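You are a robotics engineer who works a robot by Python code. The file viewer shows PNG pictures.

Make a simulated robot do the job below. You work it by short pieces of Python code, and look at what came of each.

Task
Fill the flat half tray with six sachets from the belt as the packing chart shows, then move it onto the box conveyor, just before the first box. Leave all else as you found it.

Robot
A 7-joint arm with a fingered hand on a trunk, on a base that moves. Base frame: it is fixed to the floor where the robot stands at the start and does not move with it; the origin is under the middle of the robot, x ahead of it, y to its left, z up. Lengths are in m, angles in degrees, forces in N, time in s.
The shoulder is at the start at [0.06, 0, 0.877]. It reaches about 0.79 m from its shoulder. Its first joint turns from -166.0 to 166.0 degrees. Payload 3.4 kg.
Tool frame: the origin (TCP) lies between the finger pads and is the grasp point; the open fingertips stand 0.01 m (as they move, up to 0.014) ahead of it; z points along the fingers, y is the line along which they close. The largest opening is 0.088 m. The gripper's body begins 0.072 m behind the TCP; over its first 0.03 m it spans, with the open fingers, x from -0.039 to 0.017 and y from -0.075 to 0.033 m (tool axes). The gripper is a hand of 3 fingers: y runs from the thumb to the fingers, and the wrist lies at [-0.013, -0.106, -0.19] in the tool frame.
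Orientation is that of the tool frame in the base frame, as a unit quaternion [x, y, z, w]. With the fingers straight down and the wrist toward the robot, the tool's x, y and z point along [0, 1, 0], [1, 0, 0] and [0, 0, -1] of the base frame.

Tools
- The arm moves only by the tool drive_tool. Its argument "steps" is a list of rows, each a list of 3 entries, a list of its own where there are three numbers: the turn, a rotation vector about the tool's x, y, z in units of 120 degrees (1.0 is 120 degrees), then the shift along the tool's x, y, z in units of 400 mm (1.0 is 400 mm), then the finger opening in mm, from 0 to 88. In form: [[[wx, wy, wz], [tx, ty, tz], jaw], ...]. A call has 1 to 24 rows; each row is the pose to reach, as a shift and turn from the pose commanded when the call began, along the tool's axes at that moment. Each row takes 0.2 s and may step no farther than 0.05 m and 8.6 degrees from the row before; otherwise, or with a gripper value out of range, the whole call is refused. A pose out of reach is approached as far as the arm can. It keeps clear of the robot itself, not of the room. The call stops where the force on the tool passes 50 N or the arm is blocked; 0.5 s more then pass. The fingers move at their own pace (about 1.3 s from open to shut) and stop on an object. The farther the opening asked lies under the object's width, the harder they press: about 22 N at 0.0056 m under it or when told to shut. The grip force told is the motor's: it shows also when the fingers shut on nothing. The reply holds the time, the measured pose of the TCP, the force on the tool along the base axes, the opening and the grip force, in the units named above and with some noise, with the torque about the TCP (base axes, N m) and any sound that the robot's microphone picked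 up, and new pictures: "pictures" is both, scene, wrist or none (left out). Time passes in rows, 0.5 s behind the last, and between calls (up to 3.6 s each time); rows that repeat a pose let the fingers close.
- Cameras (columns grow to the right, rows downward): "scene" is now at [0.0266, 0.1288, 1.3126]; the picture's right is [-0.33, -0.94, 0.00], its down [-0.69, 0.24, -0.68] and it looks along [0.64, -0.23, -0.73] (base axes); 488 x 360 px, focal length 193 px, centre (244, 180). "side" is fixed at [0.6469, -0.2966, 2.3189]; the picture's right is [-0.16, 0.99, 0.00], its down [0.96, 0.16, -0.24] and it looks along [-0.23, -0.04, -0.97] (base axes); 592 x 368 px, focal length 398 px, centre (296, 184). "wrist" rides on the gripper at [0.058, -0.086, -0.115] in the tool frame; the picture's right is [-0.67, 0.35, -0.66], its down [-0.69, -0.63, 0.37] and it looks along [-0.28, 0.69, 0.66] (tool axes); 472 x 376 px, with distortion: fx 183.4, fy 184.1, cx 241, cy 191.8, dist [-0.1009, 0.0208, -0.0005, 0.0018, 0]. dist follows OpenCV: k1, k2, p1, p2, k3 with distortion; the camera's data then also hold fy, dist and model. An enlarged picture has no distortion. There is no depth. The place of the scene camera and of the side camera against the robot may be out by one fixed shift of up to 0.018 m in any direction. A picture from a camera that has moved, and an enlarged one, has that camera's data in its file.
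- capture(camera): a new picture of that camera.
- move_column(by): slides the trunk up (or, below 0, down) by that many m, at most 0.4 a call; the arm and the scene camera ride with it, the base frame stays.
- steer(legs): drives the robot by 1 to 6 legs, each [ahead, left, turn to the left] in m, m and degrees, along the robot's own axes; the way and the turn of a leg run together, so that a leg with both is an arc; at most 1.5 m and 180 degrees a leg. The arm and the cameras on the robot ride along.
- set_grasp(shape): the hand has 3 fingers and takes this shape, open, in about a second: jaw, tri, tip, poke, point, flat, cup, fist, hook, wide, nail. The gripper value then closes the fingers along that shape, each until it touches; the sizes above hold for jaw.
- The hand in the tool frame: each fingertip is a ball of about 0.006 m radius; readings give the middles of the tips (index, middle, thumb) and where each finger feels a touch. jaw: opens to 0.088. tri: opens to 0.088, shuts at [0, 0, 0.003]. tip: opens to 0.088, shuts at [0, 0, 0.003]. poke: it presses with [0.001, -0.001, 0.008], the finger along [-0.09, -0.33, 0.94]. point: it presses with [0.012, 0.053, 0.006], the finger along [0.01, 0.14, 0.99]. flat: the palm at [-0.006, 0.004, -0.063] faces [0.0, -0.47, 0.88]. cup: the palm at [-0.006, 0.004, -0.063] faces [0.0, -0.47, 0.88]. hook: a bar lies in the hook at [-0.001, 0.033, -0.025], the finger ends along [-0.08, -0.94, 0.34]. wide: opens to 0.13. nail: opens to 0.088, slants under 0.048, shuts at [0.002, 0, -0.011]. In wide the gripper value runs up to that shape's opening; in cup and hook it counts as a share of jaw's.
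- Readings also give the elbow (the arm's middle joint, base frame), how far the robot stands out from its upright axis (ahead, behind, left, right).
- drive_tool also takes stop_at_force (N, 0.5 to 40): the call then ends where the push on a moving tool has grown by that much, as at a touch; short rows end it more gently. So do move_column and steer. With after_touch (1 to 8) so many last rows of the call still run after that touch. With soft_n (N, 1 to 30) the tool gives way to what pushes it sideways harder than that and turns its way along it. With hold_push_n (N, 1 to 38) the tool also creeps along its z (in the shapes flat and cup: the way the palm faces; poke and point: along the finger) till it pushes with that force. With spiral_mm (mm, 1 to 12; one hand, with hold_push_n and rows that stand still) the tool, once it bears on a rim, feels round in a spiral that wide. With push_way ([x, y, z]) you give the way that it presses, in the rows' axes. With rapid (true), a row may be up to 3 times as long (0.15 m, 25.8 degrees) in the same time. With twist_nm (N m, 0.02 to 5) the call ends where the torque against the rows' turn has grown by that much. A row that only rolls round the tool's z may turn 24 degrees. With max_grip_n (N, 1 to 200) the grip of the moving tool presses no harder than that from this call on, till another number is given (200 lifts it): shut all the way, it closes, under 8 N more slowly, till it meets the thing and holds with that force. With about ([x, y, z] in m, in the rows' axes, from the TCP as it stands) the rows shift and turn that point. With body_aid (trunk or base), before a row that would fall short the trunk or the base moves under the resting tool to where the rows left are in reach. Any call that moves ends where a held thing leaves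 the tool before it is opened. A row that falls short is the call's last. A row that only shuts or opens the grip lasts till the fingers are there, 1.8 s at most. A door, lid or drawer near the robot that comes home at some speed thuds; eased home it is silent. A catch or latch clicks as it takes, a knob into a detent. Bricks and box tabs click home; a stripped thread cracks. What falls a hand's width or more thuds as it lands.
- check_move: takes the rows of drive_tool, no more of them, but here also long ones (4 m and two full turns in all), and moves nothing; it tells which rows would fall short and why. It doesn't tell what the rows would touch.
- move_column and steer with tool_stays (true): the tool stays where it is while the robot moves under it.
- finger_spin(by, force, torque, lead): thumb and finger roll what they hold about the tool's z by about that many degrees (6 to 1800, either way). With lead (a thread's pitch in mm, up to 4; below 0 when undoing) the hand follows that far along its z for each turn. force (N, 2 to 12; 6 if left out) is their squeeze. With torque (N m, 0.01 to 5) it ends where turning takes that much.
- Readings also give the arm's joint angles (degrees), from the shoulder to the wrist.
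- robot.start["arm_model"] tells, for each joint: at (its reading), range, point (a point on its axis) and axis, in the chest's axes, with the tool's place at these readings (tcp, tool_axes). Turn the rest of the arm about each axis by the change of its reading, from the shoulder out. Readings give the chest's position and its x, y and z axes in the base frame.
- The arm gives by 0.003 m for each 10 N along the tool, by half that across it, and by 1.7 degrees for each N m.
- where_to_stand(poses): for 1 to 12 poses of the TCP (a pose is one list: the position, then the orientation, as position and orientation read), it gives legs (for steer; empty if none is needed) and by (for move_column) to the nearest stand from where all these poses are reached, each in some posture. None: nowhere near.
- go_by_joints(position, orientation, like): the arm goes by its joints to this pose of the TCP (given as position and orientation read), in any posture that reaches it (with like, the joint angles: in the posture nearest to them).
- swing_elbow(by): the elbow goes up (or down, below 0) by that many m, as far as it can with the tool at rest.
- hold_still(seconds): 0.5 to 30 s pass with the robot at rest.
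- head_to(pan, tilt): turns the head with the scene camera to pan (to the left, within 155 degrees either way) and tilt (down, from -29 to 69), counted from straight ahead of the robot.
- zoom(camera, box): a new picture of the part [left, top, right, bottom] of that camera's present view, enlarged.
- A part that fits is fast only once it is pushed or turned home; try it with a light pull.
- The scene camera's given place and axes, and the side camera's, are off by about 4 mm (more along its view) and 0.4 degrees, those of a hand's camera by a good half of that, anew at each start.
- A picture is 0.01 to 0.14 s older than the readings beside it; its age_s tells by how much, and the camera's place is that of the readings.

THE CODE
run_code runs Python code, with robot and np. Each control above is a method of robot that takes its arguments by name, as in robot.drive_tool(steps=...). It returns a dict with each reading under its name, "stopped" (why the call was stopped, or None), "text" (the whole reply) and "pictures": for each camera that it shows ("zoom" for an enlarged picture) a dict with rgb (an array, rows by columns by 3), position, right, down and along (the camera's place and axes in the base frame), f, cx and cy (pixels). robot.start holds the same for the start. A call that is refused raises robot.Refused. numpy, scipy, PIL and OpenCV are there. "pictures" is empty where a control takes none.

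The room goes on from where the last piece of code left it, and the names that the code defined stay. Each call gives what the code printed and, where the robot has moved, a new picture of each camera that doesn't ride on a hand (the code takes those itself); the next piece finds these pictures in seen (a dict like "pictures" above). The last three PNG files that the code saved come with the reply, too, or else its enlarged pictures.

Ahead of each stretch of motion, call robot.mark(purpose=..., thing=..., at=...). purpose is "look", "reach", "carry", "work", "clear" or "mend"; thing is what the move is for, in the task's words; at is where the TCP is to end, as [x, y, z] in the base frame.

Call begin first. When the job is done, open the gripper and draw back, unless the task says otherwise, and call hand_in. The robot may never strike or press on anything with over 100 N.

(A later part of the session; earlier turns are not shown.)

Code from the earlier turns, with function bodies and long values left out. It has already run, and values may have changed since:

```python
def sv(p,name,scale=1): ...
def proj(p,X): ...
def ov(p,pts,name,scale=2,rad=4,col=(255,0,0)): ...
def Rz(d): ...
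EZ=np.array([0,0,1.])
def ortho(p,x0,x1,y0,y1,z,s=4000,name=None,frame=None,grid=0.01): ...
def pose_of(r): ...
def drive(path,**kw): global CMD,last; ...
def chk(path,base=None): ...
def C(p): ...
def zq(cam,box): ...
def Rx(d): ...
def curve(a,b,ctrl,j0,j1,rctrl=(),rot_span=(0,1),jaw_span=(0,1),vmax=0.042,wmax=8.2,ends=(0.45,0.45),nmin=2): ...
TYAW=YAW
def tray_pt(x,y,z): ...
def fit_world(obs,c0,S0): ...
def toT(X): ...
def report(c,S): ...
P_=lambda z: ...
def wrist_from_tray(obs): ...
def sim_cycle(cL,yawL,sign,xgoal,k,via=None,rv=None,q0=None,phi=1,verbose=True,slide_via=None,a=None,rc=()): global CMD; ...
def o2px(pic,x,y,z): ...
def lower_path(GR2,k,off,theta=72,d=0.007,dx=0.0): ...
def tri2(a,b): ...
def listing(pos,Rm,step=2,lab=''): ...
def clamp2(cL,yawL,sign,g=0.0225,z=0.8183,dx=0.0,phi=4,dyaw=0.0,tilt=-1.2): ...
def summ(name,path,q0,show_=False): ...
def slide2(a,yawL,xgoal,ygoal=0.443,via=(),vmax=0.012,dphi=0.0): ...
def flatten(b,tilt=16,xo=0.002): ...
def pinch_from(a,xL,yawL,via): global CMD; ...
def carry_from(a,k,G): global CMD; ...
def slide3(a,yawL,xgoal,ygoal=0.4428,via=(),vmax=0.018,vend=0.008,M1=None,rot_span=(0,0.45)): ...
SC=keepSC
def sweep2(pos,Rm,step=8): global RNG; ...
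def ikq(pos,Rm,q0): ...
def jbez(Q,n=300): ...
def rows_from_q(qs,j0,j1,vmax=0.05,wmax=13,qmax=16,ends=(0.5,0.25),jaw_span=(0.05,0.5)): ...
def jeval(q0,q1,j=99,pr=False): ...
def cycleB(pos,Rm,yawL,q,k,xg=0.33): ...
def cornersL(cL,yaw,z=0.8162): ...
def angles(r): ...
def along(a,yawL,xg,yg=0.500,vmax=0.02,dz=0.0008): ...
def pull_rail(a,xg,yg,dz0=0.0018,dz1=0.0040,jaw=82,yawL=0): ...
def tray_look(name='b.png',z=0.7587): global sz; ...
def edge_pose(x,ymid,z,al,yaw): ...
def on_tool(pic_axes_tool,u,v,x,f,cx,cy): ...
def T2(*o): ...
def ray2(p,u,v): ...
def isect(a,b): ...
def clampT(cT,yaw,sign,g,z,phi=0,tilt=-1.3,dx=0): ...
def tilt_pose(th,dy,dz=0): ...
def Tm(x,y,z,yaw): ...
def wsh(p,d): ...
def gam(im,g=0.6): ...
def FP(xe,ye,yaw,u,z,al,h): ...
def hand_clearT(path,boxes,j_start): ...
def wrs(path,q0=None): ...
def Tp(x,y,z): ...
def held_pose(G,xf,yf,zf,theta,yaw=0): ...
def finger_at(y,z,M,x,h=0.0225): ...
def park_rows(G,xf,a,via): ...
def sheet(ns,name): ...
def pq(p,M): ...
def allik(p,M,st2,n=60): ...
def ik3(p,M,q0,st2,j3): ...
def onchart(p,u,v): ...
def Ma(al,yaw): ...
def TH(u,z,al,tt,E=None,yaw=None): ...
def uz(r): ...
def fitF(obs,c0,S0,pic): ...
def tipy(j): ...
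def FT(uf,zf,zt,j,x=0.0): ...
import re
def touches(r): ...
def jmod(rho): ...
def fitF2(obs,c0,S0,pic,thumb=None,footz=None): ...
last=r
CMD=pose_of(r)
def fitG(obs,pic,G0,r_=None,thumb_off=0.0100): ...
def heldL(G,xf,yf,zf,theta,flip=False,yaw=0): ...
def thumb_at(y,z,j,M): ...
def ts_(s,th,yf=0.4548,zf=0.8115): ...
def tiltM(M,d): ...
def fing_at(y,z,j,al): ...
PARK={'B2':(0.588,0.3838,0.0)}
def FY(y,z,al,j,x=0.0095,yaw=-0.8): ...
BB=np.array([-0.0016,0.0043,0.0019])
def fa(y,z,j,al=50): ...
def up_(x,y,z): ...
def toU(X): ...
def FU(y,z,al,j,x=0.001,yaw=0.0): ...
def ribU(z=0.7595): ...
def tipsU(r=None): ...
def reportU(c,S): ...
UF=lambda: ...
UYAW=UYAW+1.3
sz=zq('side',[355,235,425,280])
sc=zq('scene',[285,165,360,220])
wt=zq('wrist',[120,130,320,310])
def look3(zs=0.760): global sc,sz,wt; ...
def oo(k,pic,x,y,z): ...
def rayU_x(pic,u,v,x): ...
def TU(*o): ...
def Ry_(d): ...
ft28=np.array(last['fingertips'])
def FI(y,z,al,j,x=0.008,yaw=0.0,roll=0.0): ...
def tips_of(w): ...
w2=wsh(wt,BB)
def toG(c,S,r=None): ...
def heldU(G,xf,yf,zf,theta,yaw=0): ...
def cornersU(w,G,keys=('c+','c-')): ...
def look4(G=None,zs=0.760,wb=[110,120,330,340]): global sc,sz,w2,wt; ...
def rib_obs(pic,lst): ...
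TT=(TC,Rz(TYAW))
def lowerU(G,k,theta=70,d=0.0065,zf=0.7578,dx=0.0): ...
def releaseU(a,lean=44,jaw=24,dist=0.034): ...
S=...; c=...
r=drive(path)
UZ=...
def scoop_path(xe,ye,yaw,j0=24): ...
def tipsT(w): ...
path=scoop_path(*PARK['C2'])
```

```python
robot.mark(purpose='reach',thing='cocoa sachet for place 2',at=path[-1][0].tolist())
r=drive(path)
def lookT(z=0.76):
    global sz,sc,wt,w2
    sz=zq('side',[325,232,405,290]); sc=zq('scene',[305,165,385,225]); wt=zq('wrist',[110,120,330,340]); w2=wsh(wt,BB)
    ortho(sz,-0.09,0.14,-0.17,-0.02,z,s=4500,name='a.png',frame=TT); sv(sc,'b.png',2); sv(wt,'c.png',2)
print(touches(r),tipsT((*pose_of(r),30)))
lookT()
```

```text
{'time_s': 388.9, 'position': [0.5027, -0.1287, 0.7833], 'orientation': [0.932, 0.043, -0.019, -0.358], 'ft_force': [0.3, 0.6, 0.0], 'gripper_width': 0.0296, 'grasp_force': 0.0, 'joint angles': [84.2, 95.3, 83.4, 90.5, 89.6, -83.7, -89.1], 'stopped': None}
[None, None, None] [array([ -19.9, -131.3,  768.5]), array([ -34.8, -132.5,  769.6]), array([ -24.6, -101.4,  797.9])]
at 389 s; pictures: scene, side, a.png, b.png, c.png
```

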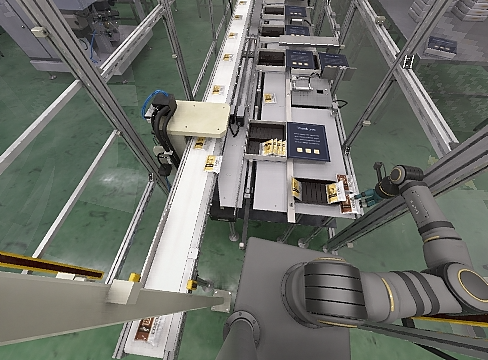

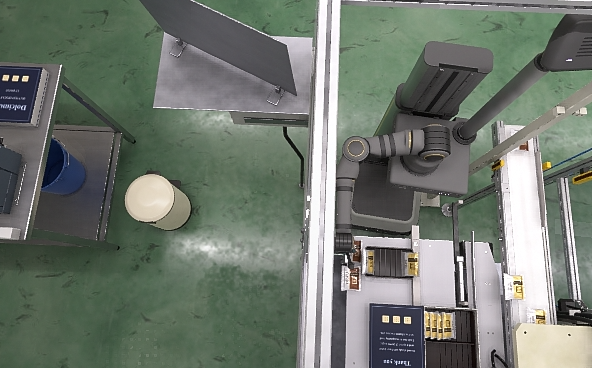

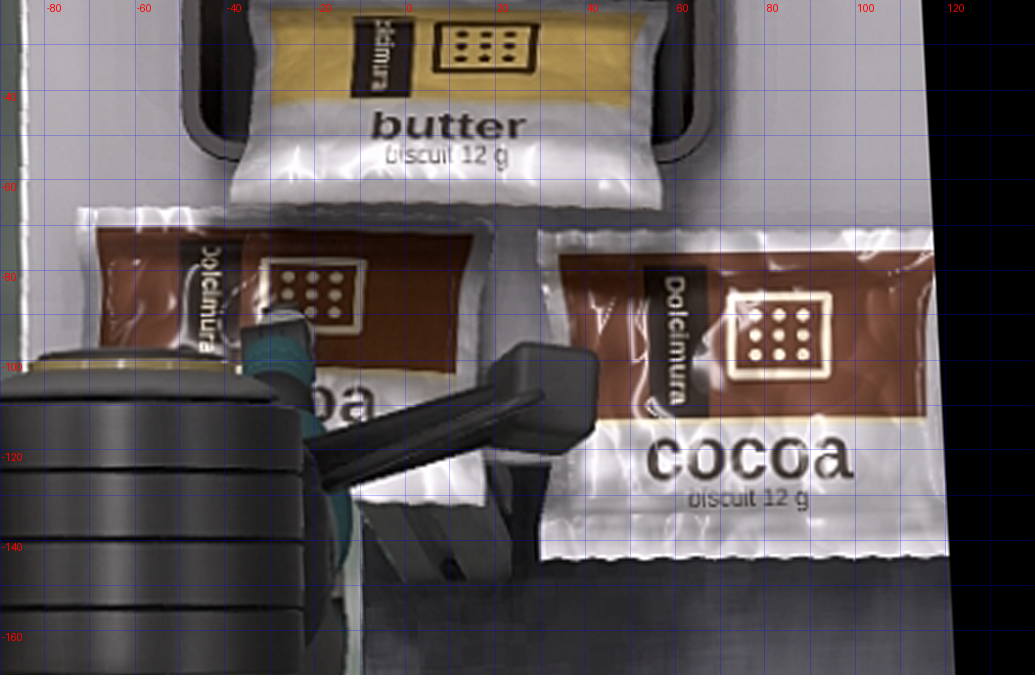

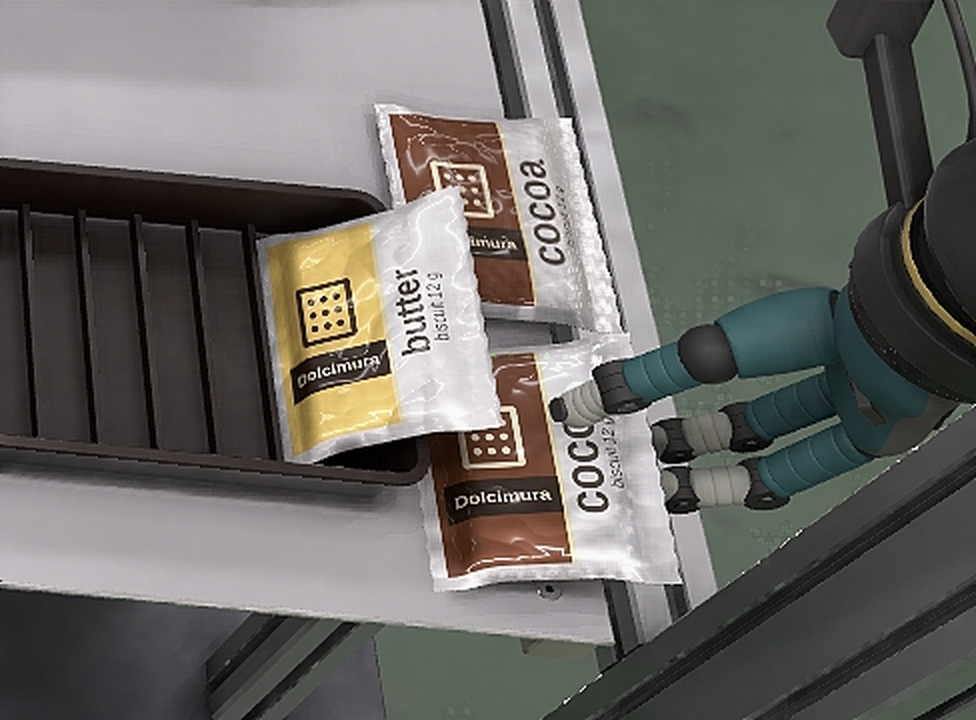

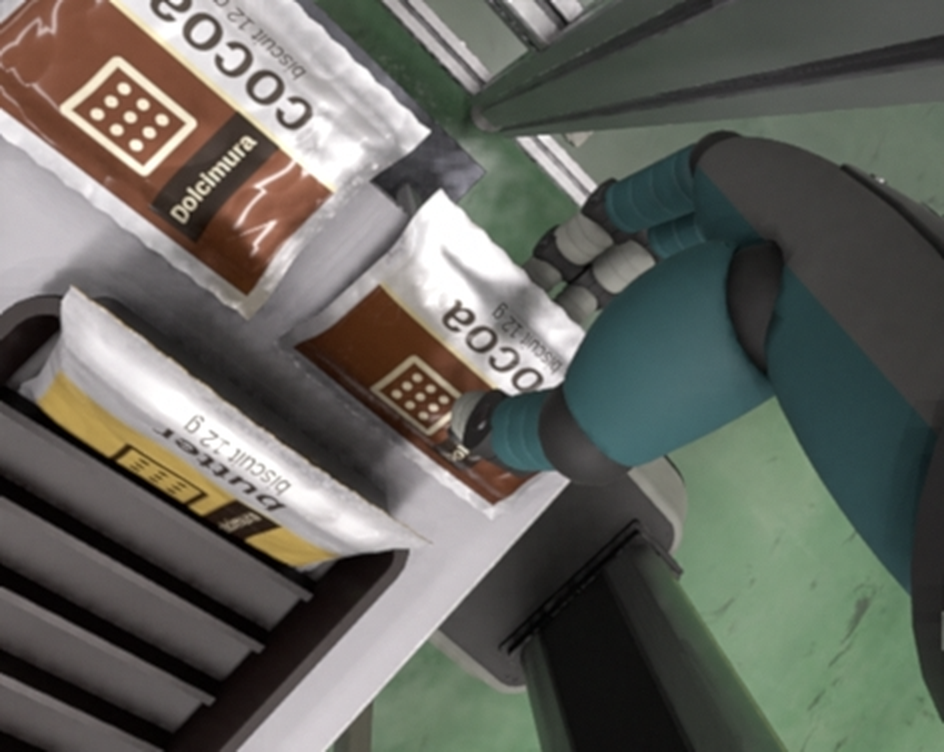

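```python
def oT(k,pic,x,y,z):
    u,v=proj(C(pic),tray_pt(x/1000,y/1000,z))*2; return (k,pic,u,v)
c,S=fit_world([oT('c-',sz,-73,-66,.76),oT('c+',sz,20.5,-68.3,.76),oT('w+',sz,18.3,-132,.76),('c-',sc,432,591),('w-',sc,682,582),('w+',sc,628,333),('w+',w2,440,190),('c-',w2,492,518)],tray_pt(-0.027,-0.1,0.768),Rz(TYAW)@Rx(-22))
report(c,S)
p,M=pose_of(last); tp=[p+M@np.array(t)+BB for t in last['fingertips']]
print([(S.T@(t-c)*1000).round(1) for t in tp])
```

```text
res [-0.5  0.6 -0.1 -0.4 -0.3 -0.7  0.7  0.4  0.   0.1  0.1  0.1 -1.   0.1 -1.   0.4]
c+ [ 19.7 -67.1 751.6]
c- [-73.2 -65.3 752.4]
w+ [  18.7 -134.5  779.5]
w- [ -74.3 -132.7  780.3]
tilt 22.5
[array([  7.9, -30.9, -10.1]), array([ -8.4, -29.6,  -9.2]), array([  2.2, -11.7,  29.7])]
at 389 s; pictures: none, as the robot has not moved
```

```python
xe,ye,yw=PARK['C2']
def FPj(u,z,al,j,jc=None): return (*FP(xe,ye,yw,u,z,al,0.022-(30-j)/2000), j if jc is None else jc)
path=[FPj(.0165,.7686,53,25),FPj(.0165,.7686,58,20),FPj(.0165,.7686,61.5,16),FPj(.0165,.7686,62,15,0),FPj(.0165,.7686,62,15,0)]
hold=path[-1]
path+=[(hold[0]+Rz(TYAW)@[0,-dy,dz],hold[1],0) for dy,dz in ((0.0003,0.003),(0.001,0.008),(0.002,0.015),(0.003,0.023),(0.004,0.031),(0.005,0.036))]
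for w in path: print(tipsT((w[0],w[1],max(w[2],15))))
print(chk(path)); qs=wrs(path)
robot.mark(purpose='reach',thing='cocoa sachet for place 2',at=hold[0].tolist())
r=drive(path,max_grip_n=4)
print(touches(r)); lookT()
```

```text
[array([ -19.2, -131.7,  768.8]), array([ -34.1, -132.8,  769.9]), array([ -24.2, -103.3,  792.4])]
[array([ -19.2, -131.7,  768.7]), array([ -34.1, -132.7,  769.9]), array([ -24.2, -105.6,  787. ])]
[array([ -19.2, -131.7,  768.6]), array([ -34.1, -132.6,  769.9]), array([ -24.2, -108. ,  783.4])]
[array([ -19.2, -131.7,  768.6]), array([ -34.1, -132.6,  769.9]), array([ -24.2, -108.8,  782.7])]
[array([ -19.2, -131.7,  768.6]), array([ -34.1, -132.6,  769.9]), array([ -24.2, -108.8,  782.7])]
[array([ -19.2, -132. ,  771.6]), array([ -34.1, -132.9,  772.9]), array([ -24.2, -109.1,  785.7])]
[array([ -19.2, -132.7,  776.6]), array([ -34.1, -133.6,  777.9]), array([ -24.2, -109.8,  790.7])]
[array([ -19.2, -133.7,  783.6]), array([ -34.1, -134.6,  784.9]), array([ -24.2, -110.8,  797.7])]
[array([ -19.2, -134.7,  791.6]), array([ -34.1, -135.6,  792.9]), array([ -24.2, -111.8,  805.7])]
[array([ -19.2, -135.7,  799.6]), array([ -34.1, -136.6,  800.9]), array([ -24.2, -112.8,  813.7])]
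[array([ -19.2, -136.7,  804.6]), array([ -34.1, -137.6,  805.9]), array([ -24.2, -113.8,  818.7])]
every row is in reach
fingertips at the last pose, as now bent (base frame): [[0.511, -0.153, 0.799], [0.496, -0.154, 0.798], [0.502, -0.116, 0.819]]
min wrist y -0.160, elbow y -0.185
{'time_s': 391.4, 'position': [0.5023, -0.1333, 0.7946], 'orientation': [0.968, 0.047, -0.011, -0.245], 'ft_force': [0.0, -0.4, -0.4], 'gripper_width': 0.0, 'grasp_force': 3.4, 'joint angles': [84.4, 90.7, 81.2, 100.1, 79.0, -83.0, -78.3], 'stopped': 'stopped in row 11: the held thing left the tool; the commanded pose is now the measured one'}
time_s: 391.4
position: [0.5023, -0.1333, 0.7946]
orientation: [0.968, 0.047, -0.011, -0.245]
ft_force: [0.0, -0.4, -0.4]
ft_torque: [0.01, 0.0, 0.01]
gripper_width: 0.0
grasp_force: 3.4
shape: wide
fingertips: [[0.0054, 0.0043, 0.0046], [-0.0093, 0.0021, 0.0032], [-0.0003, -0.0057, 0.0027]]
joint angles: [84.4, 90.7, 81.2, 100.1, 79.0, -83.0, -78.3]
elbow: [0.1854, -0.1832, 1.0606]
joints allow a turn about the tool's z of: [80.0, -70.0]
trunk travel left (down, up): [-0.541, 0.049]
robot x, y, heading: [0.0641, 0.0746, 0.1]
stands out: [0.51, 0.28, 0.279, 0.312]
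chest position: [0.0656, 0.0728, 1.0673]
chest axes: [[1.0, -0.0001, 0.0003], [0.0001, 1.0, 0.0002], [-0.0003, -0.0002, 1.0]]
head pan, tilt: [11.9, 57.9]
stopped in row 11: the held thing left the tool; the commanded pose is now the measured one
[None, None, None]
at 391 s; pictures: scene, side, a.png, b.png, c.png
```

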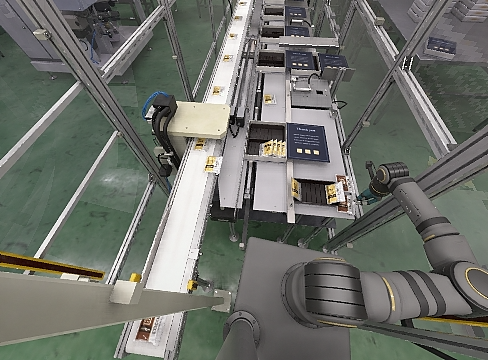

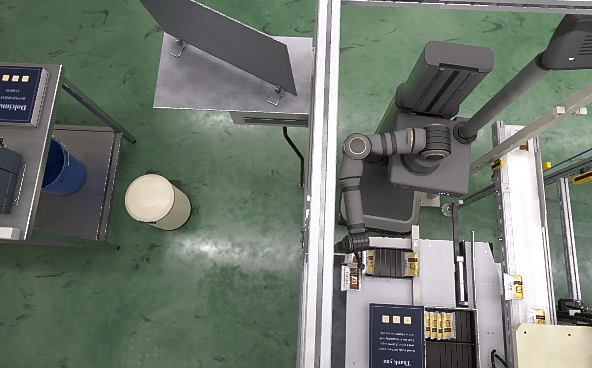

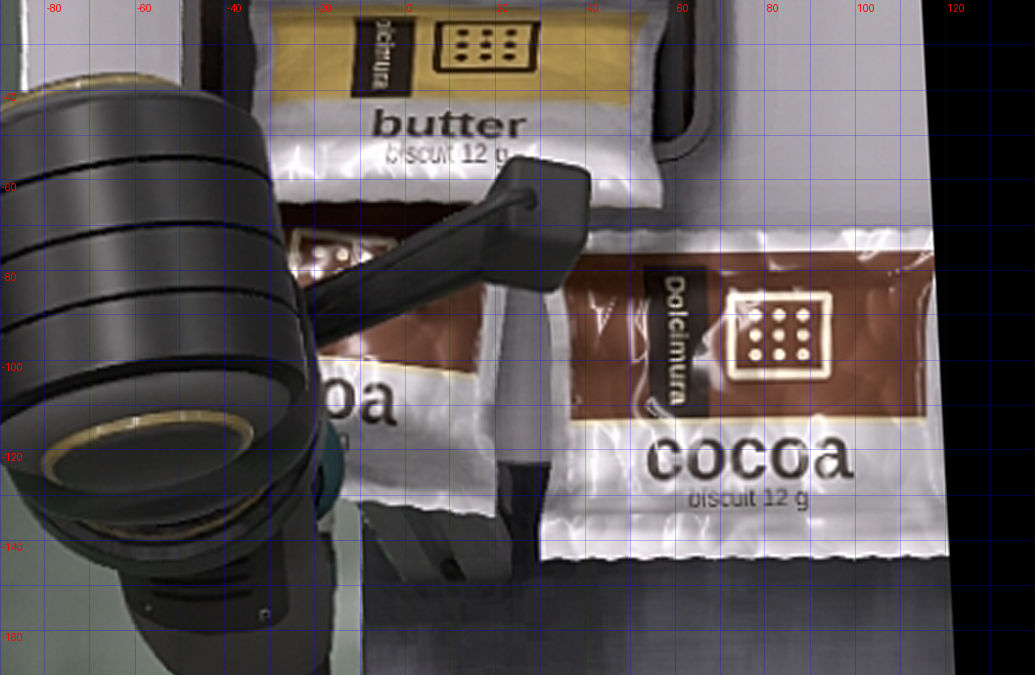

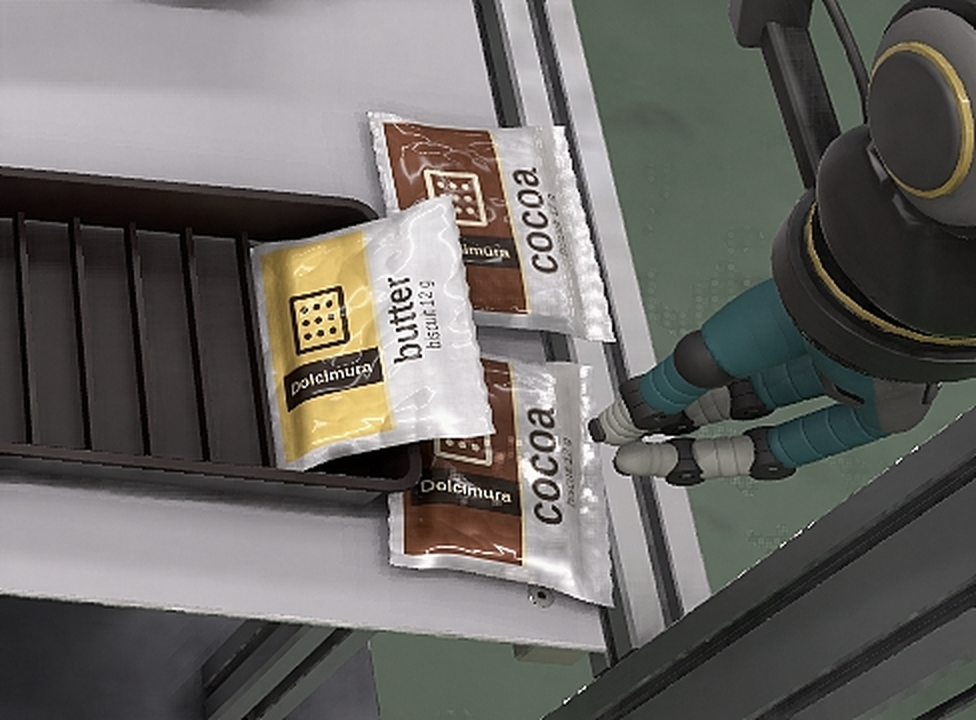

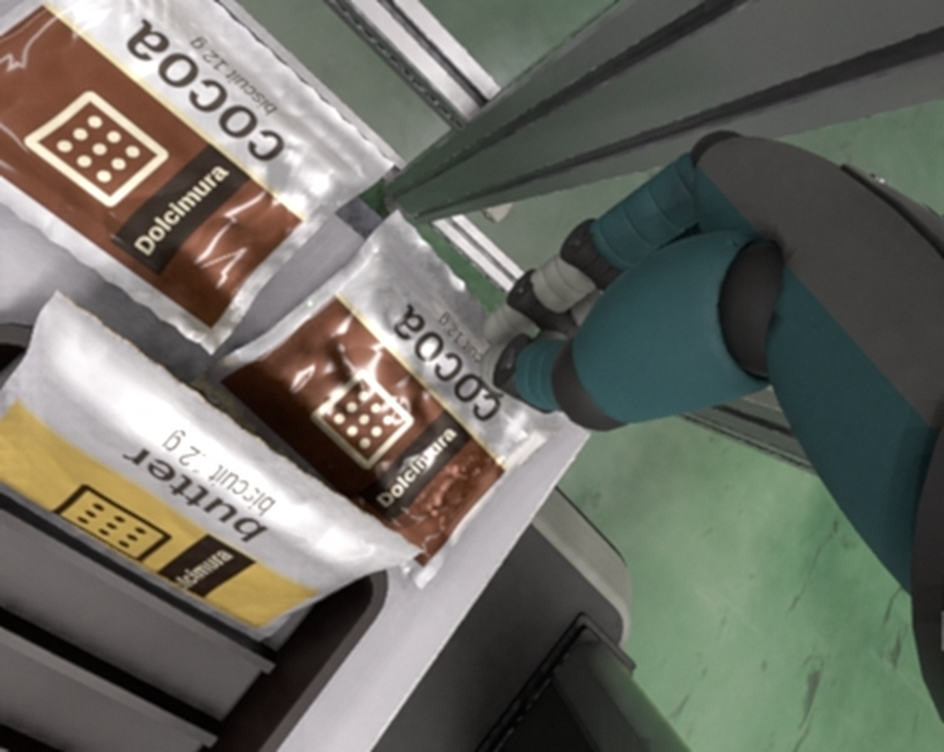

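```python
import linecache
ks=sorted([k for k in linecache.cache if k.startswith('code')],key=lambda s:int(s[4:]))
print(len(ks),ks[0],ks[-1])
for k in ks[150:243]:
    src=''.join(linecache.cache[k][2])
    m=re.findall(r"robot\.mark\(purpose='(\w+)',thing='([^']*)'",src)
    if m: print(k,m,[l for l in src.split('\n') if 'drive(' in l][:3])
```

```text
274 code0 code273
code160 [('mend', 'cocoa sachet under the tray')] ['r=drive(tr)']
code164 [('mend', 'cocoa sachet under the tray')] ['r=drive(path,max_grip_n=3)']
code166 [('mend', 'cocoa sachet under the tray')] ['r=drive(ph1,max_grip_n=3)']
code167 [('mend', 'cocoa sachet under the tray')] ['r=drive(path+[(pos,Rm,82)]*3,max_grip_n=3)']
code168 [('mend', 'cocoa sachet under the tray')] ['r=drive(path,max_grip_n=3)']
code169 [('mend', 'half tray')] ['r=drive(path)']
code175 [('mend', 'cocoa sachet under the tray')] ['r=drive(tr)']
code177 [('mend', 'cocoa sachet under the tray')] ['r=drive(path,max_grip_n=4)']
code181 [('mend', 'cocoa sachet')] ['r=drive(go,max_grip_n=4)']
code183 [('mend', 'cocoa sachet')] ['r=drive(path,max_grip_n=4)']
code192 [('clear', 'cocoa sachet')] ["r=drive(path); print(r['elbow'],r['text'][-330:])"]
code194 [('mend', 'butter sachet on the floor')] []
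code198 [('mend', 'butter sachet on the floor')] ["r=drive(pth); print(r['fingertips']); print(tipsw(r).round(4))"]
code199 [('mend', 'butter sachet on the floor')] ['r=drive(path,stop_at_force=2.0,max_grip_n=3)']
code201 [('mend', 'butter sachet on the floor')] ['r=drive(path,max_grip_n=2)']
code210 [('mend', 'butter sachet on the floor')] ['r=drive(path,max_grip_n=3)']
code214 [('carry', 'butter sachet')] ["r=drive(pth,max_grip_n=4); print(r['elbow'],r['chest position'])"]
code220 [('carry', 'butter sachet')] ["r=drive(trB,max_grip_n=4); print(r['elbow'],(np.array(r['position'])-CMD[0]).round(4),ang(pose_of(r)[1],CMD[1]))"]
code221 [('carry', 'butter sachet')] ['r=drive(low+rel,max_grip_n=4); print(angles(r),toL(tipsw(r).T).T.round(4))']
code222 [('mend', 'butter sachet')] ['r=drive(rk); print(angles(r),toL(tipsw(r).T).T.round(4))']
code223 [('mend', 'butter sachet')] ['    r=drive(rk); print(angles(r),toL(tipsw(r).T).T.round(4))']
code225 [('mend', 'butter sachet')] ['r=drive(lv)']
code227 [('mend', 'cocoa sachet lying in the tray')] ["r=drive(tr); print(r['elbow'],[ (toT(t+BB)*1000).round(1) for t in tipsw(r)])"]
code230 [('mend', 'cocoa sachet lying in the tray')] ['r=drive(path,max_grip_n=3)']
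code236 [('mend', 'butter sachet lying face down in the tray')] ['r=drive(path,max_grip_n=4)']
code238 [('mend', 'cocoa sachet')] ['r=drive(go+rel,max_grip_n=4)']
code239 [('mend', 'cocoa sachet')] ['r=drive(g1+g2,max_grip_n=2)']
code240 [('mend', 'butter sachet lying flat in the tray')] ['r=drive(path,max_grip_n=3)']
at 391 s; pictures: none, as the robot has not moved
```

```python
sc2=zq('scene',[328,185,368,222]); sv(sc2,'b.png',2)
wz=zq('wrist',[130,165,300,305]); sv(wz,'c.png',2)
c,S=fit_world([oT('w+',sz,20,-134.7,.76),('c-',sc,391,567),('w-',sc,613,605),('w+',sc,592,363),('w+',w2,398,209),('c-',w2,420,588),('c+',w2,207,364)],tray_pt(-0.025,-0.093,0.758),Rz(TYAW-5))
report(c,S)
```

```text
res [-1.7 -0.9 -1.4 -0.1  3.  -0.9  0.9  3.   0.1 -0.1 -1.4 -1.8 -3.3  3.1]
c+ [ 27.8 -64.  749.7]
c- [-64.3 -52.2 755.7]
w+ [  19.  -136.   757.3]
w- [ -73.  -124.2  763.3]
tilt 7.0
at 391 s; pictures: b.png, c.png
```

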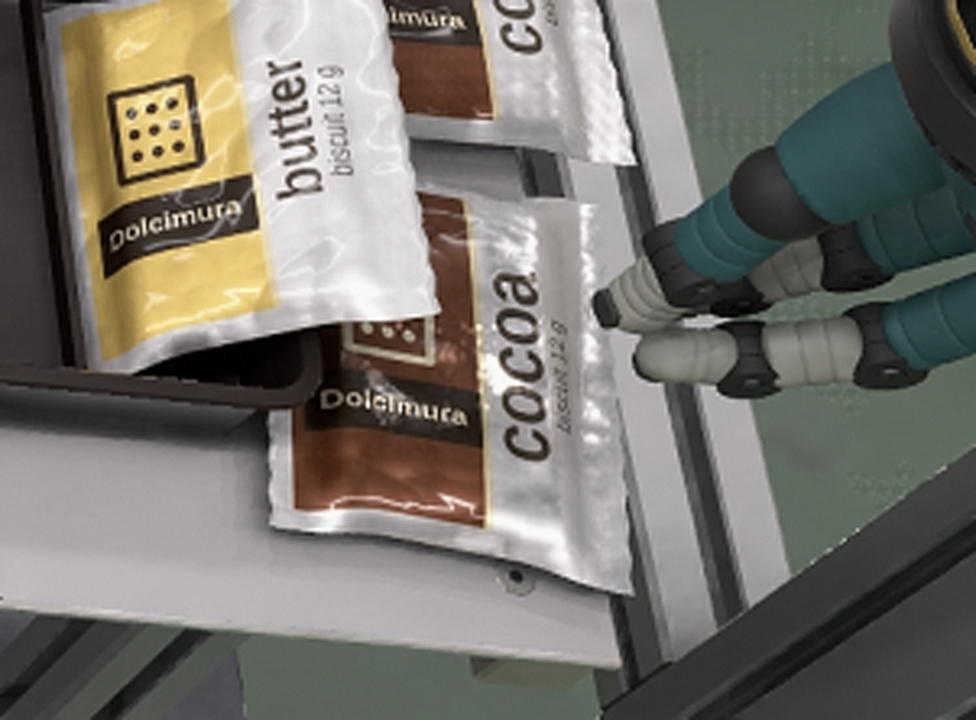

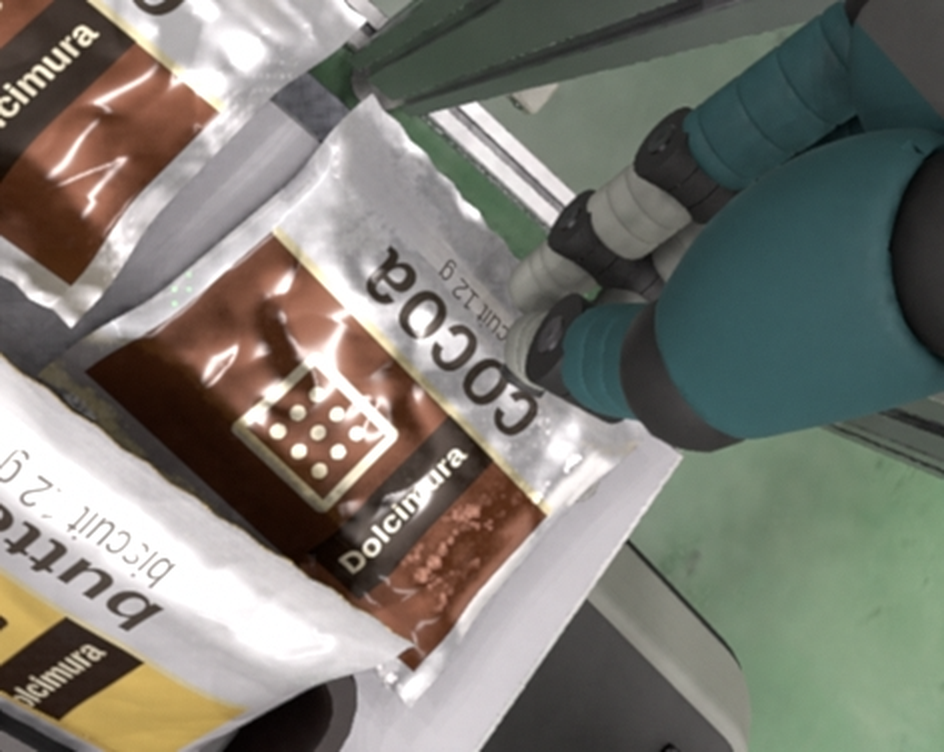

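```python
w3=wsh(wz,BB); sz=zq('side',[335,240,385,275])
c,S=fit_world([('c-',sc2,270,526),('w-',sc2,635,596),('w+',sc2,597,205),('w+',w3,375,93),('c-',w3,410,706),('w-',w3,648,427)],tray_pt(-0.025,-0.093,0.758),Rz(TYAW-7))
report(c,S)
ov(w3,[c+S@SC[k] for k in SC]+[tray_pt(-0.084,-0.123,0.752)],'c.png')
ov(C(sc2),[c+S@SC[k] for k in SC]+[tray_pt(-0.084,-0.123,0.752)]+[up_(x,-0.0865,0.752) for x in (-0.05,-0.04,0)],'b.png')
ortho(sz,-0.09,0.06,-0.16,-0.03,0.758,s=6000,name='a.png',frame=TT)
```

```text
res [-0.   0.1 -0.6  0.4  0.7  0.3 -1.2  0.4 -1.2  0.5  2.  -1.5]
c+ [ 27.7 -62.3 759.4]
c- [-64.7 -51.6 758.6]
w+ [  19.3 -134.8  759. ]
w- [ -73.1 -124.2  758.2]
tilt 0.6
at 391 s; pictures: c.png, b.png, a.png
```

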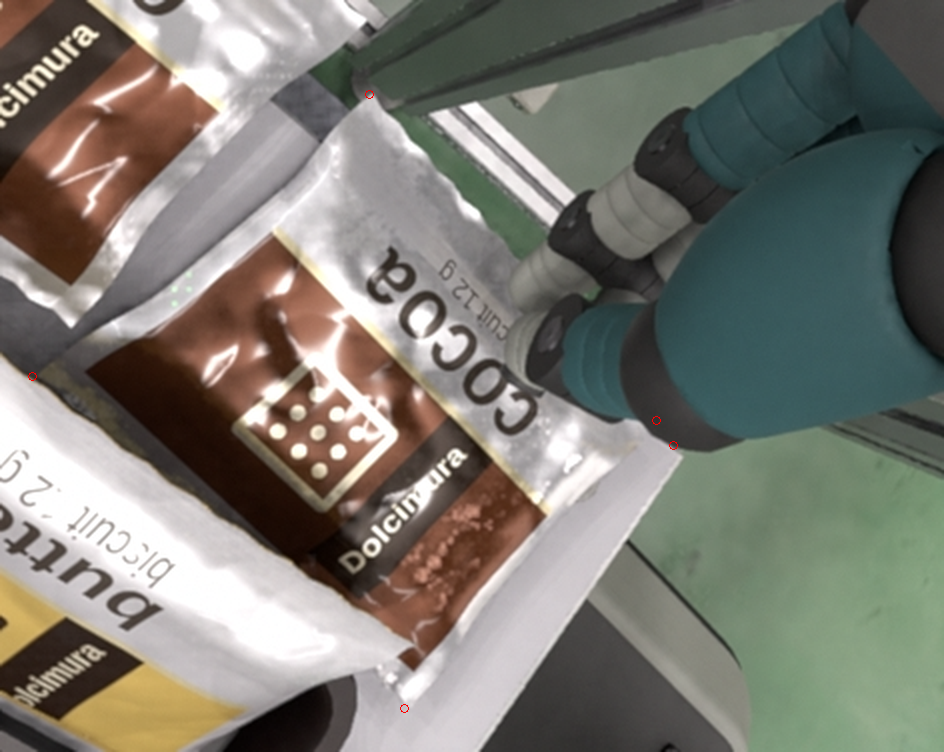

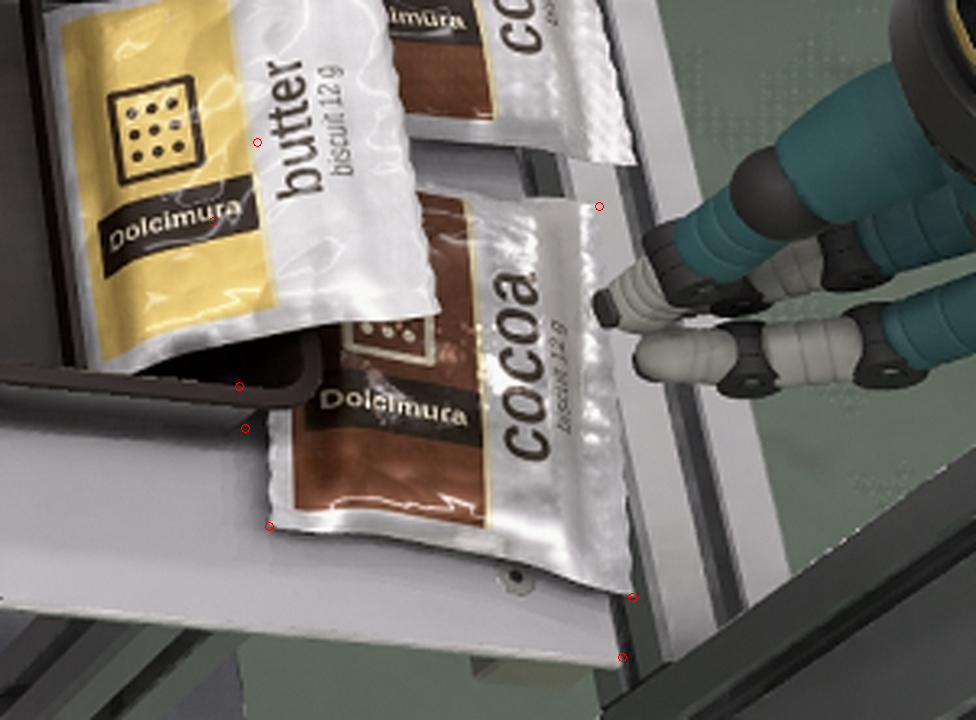

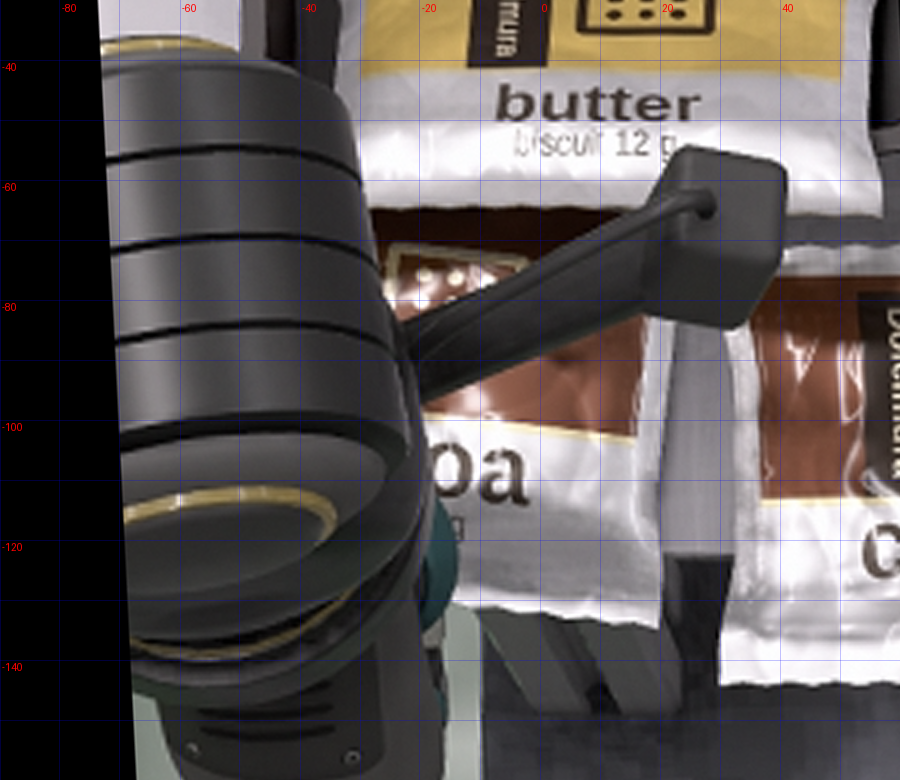

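```python
xe,ye=-0.0265,-0.1295
def FQ(y,z,al,j,yaw): return (*FP(xe,ye,yaw,y/1000-ye,z/1000,al,0.0212-(30-j)/2000),j)
W=[(-137,784,61,12,-2),(-141,773,58,22,-4.5),(-142,761,55,28,-6),(-139.5,752.5,52,28,-6),(-135,748.7,50,28,-6),(-131,749,48,28,-6),(-129.8,753,48,28,-6),(-128.4,757.5,47,28,-6),(-125.7,762,46,28,-5.5),(-121.5,766,45,24,-5),(-116,769,43,24,-4.5),(-110,770.5,41,20,-4),(-104.5,771,40,20,-3.5)]
path=[FQ(*w) for w in W]
for w in path: print(tipsT(w))
print(chk(path)); qs=wrs(path)
```

```text
[array([ -18.9, -136.5,  783.6]), array([ -33.9, -137.2,  784.9]), array([ -23.6, -116.4,  796.7])]
[array([ -19.6, -140.8,  772.6]), array([ -34.5, -140.9,  773.9]), array([ -22.8, -112.8,  792.1])]
[array([ -20. , -142. ,  760.7]), array([ -34.9, -141.7,  761.8]), array([ -22., -110.,  785.])]
[array([ -19.7, -139.5,  752.2]), array([ -34.7, -139.3,  753.3]), array([ -21.9, -108.8,  778.1])]
[array([ -19.2, -135. ,  748.5]), array([ -34.2, -134.8,  749.5]), array([ -21.5, -105.3,  775.4])]
[array([ -18.8, -131. ,  748.8]), array([ -33.8, -130.9,  749.8]), array([ -21.2, -102.2,  776.7])]
[array([ -18.7, -129.8,  752.8]), array([ -33.7, -129.7,  753.8]), array([ -21.1, -101. ,  780.7])]
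[array([ -18.5, -128.4,  757.3]), array([ -33.5, -128.3,  758.3]), array([ -21. , -100.1,  785.8])]
[array([ -18.3, -125.7,  761.8]), array([ -33.3, -125.7,  762.8]), array([-21. , -97.9, 790.8])]
[array([ -18. , -121.4,  765.8]), array([ -32.9, -121.6,  766.7]), array([-21.2, -97. , 792.4])]
[array([ -17.6, -115.8,  768.9]), array([ -32.6, -116.2,  769.7]), array([-21.2, -92.4, 796.3])]
[array([ -17.3, -109.8,  770.4]), array([ -32.3, -110.3,  771.2]), array([-21.3, -89.9, 795.6])]
[array([ -17.1, -104.2,  770.9]), array([ -32.1, -104.8,  771.7]), array([-21.4, -84.8, 796.4])]
every row is in reach
fingertips at the last pose, as now bent (base frame): [[0.509, -0.106, 0.777], [0.495, -0.105, 0.778], [0.504, -0.101, 0.785]]
min wrist y -0.186, elbow y -0.184
at 391 s; pictures: scene, side
```

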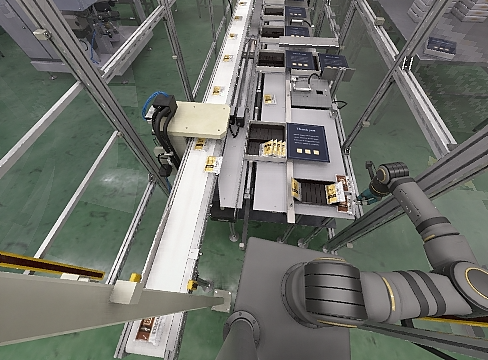

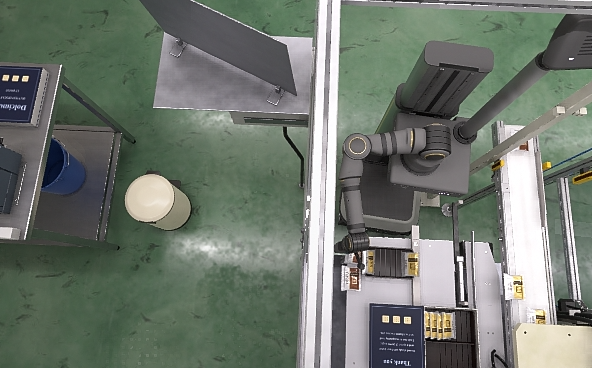

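```python
robot.mark(purpose='mend',thing='cocoa sachet for place 2',at=path[-1][0].tolist())
r=drive(path,stop_at_force=3)
print(touches(r),tipsT((*pose_of(r),20)))
lookT()
```

```text
{'time_s': 395.1, 'position': [0.5029, -0.1067, 0.7827], 'orientation': [0.906, 0.022, -0.01, -0.423], 'ft_force': [-0.1, 0.3, -0.5], 'gripper_width': 0.0209, 'grasp_force': 0.0, 'joint angles': [84.7, 99.0, 84.8, 89.3, 94.0, -84.2, -88.6], 'stopped': None}
[None, None, None] [array([ -17.4, -104.1,  770.2]), array([ -32.4, -104.7,  770.9]), array([-21.6, -84.8, 795.7])]
at 396 s; pictures: scene, side, a.png, b.png, c.png
```

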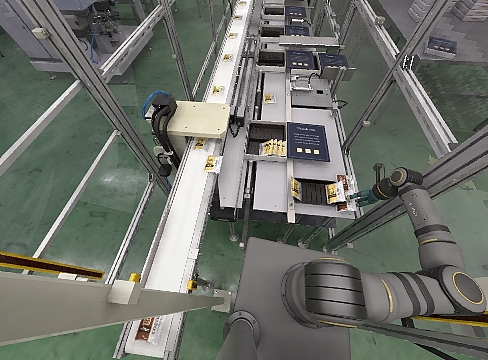

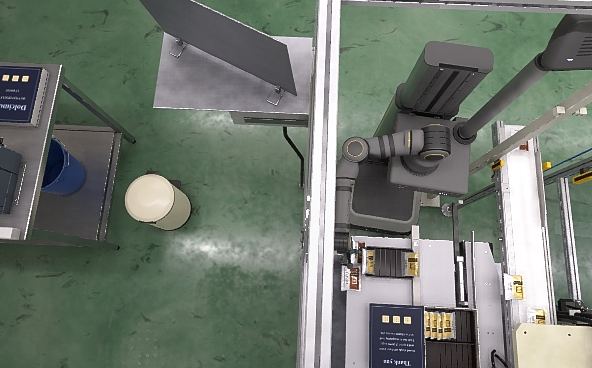

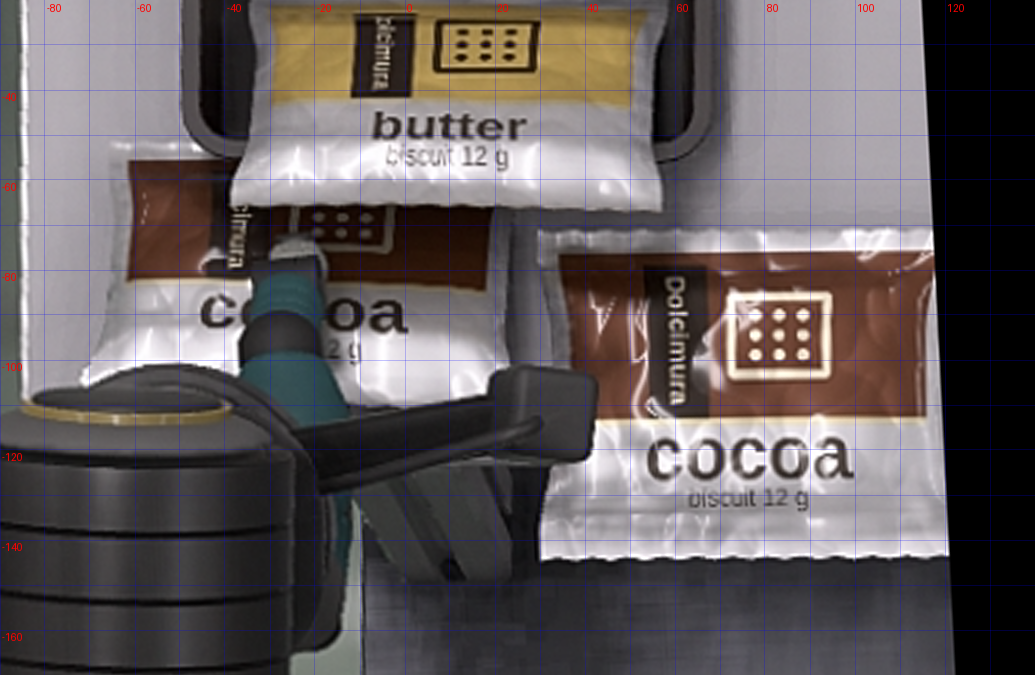

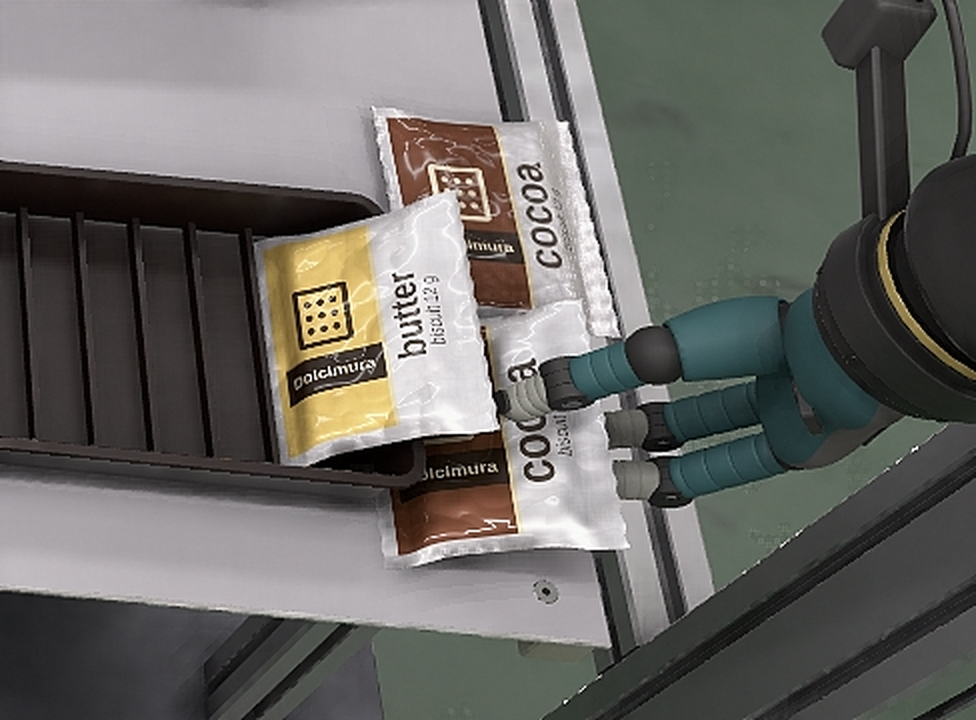

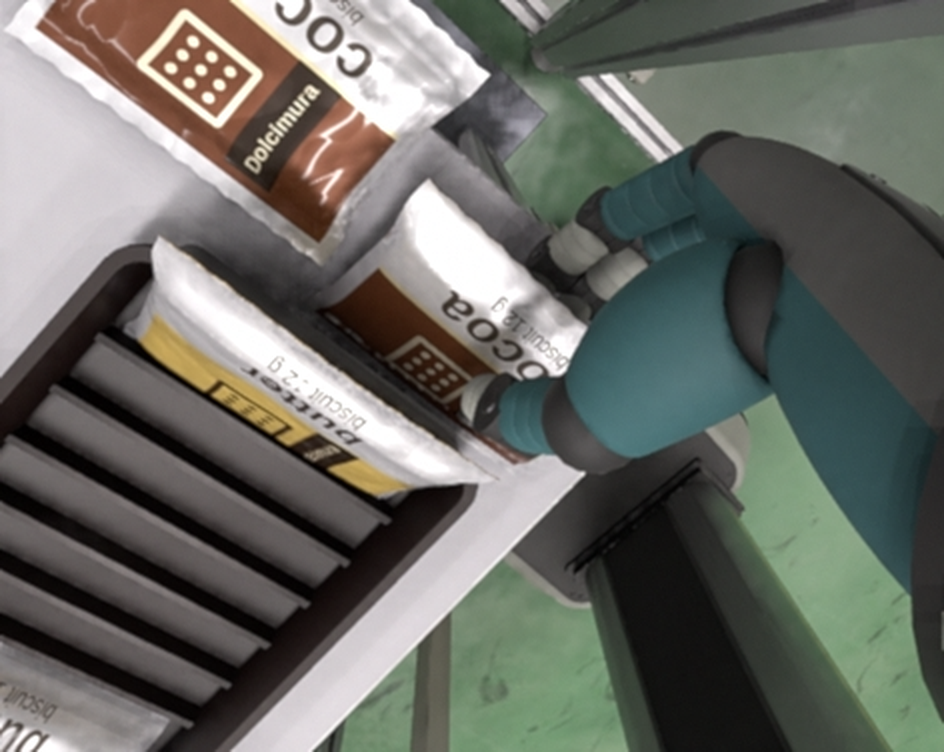

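```python
c,S=fit_world([oT('c-',sz,-65.7,-51.5,.76),oT('w-',sz,-72,-105,.76),('c-',sc,385,569),('w-',sc,627,548),('w+',sc,579,299),('w+',w2,429,177)],tray_pt(-0.022,-0.085,0.772),Rz(TYAW-4)@Rx(-33))
report(c,S)
p,M=pose_of(last); tp=[p+M@np.array(t)+BB for t in last['fingertips']]
print([(S.T@(t-c)*1000).round(1) for t in tp])
```

```text
res [ 0.1  0.1 -1.2  0.1 -0.5  0.5 -0.4 -1.4  1.1  1.  -0.6  1.1]
c+ [ 26.5 -55.5 749.6]
c- [-66.3 -50.3 753.3]
w+ [  24.7 -115.9  790.5]
w- [ -68.1 -110.7  794.2]
tilt 34.2
[array([  4.5, -17. , -11.9]), array([-10. , -16. , -13.4]), array([ -2. , -14.7,  18.1])]
at 396 s; pictures: none, as the robot has not moved
```

```python
a=FQ(-103.2,770.4,40,15,-3.3); b=FQ(-102.8,770.2,39.5,11,-3.2)
path=[a,(b[0],b[1],0),(b[0],b[1],0)]
robot.mark(purpose='reach',thing='cocoa sachet for place 2',at=b[0].tolist())
r=drive(path,max_grip_n=4)
print(touches(r)); lookT()
```

```text
{'time_s': 396.8, 'position': [0.5036, -0.1097, 0.7789], 'orientation': [0.905, 0.024, -0.011, -0.425], 'ft_force': [1.1, -0.5, -0.2], 'gripper_width': 0.0076, 'grasp_force': 4.0, 'joint angles': [84.4, 99.4, 84.5, 88.0, 94.2, -84.1, -89.9], 'stopped': None}
[[0.0049, 0.0042, 0.0028], [-0.0086, 0.0046, 0.0024], [-0.0001, -0.0064, 0.0032]]
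at 397 s; pictures: scene, side, a.png, b.png, c.png
```

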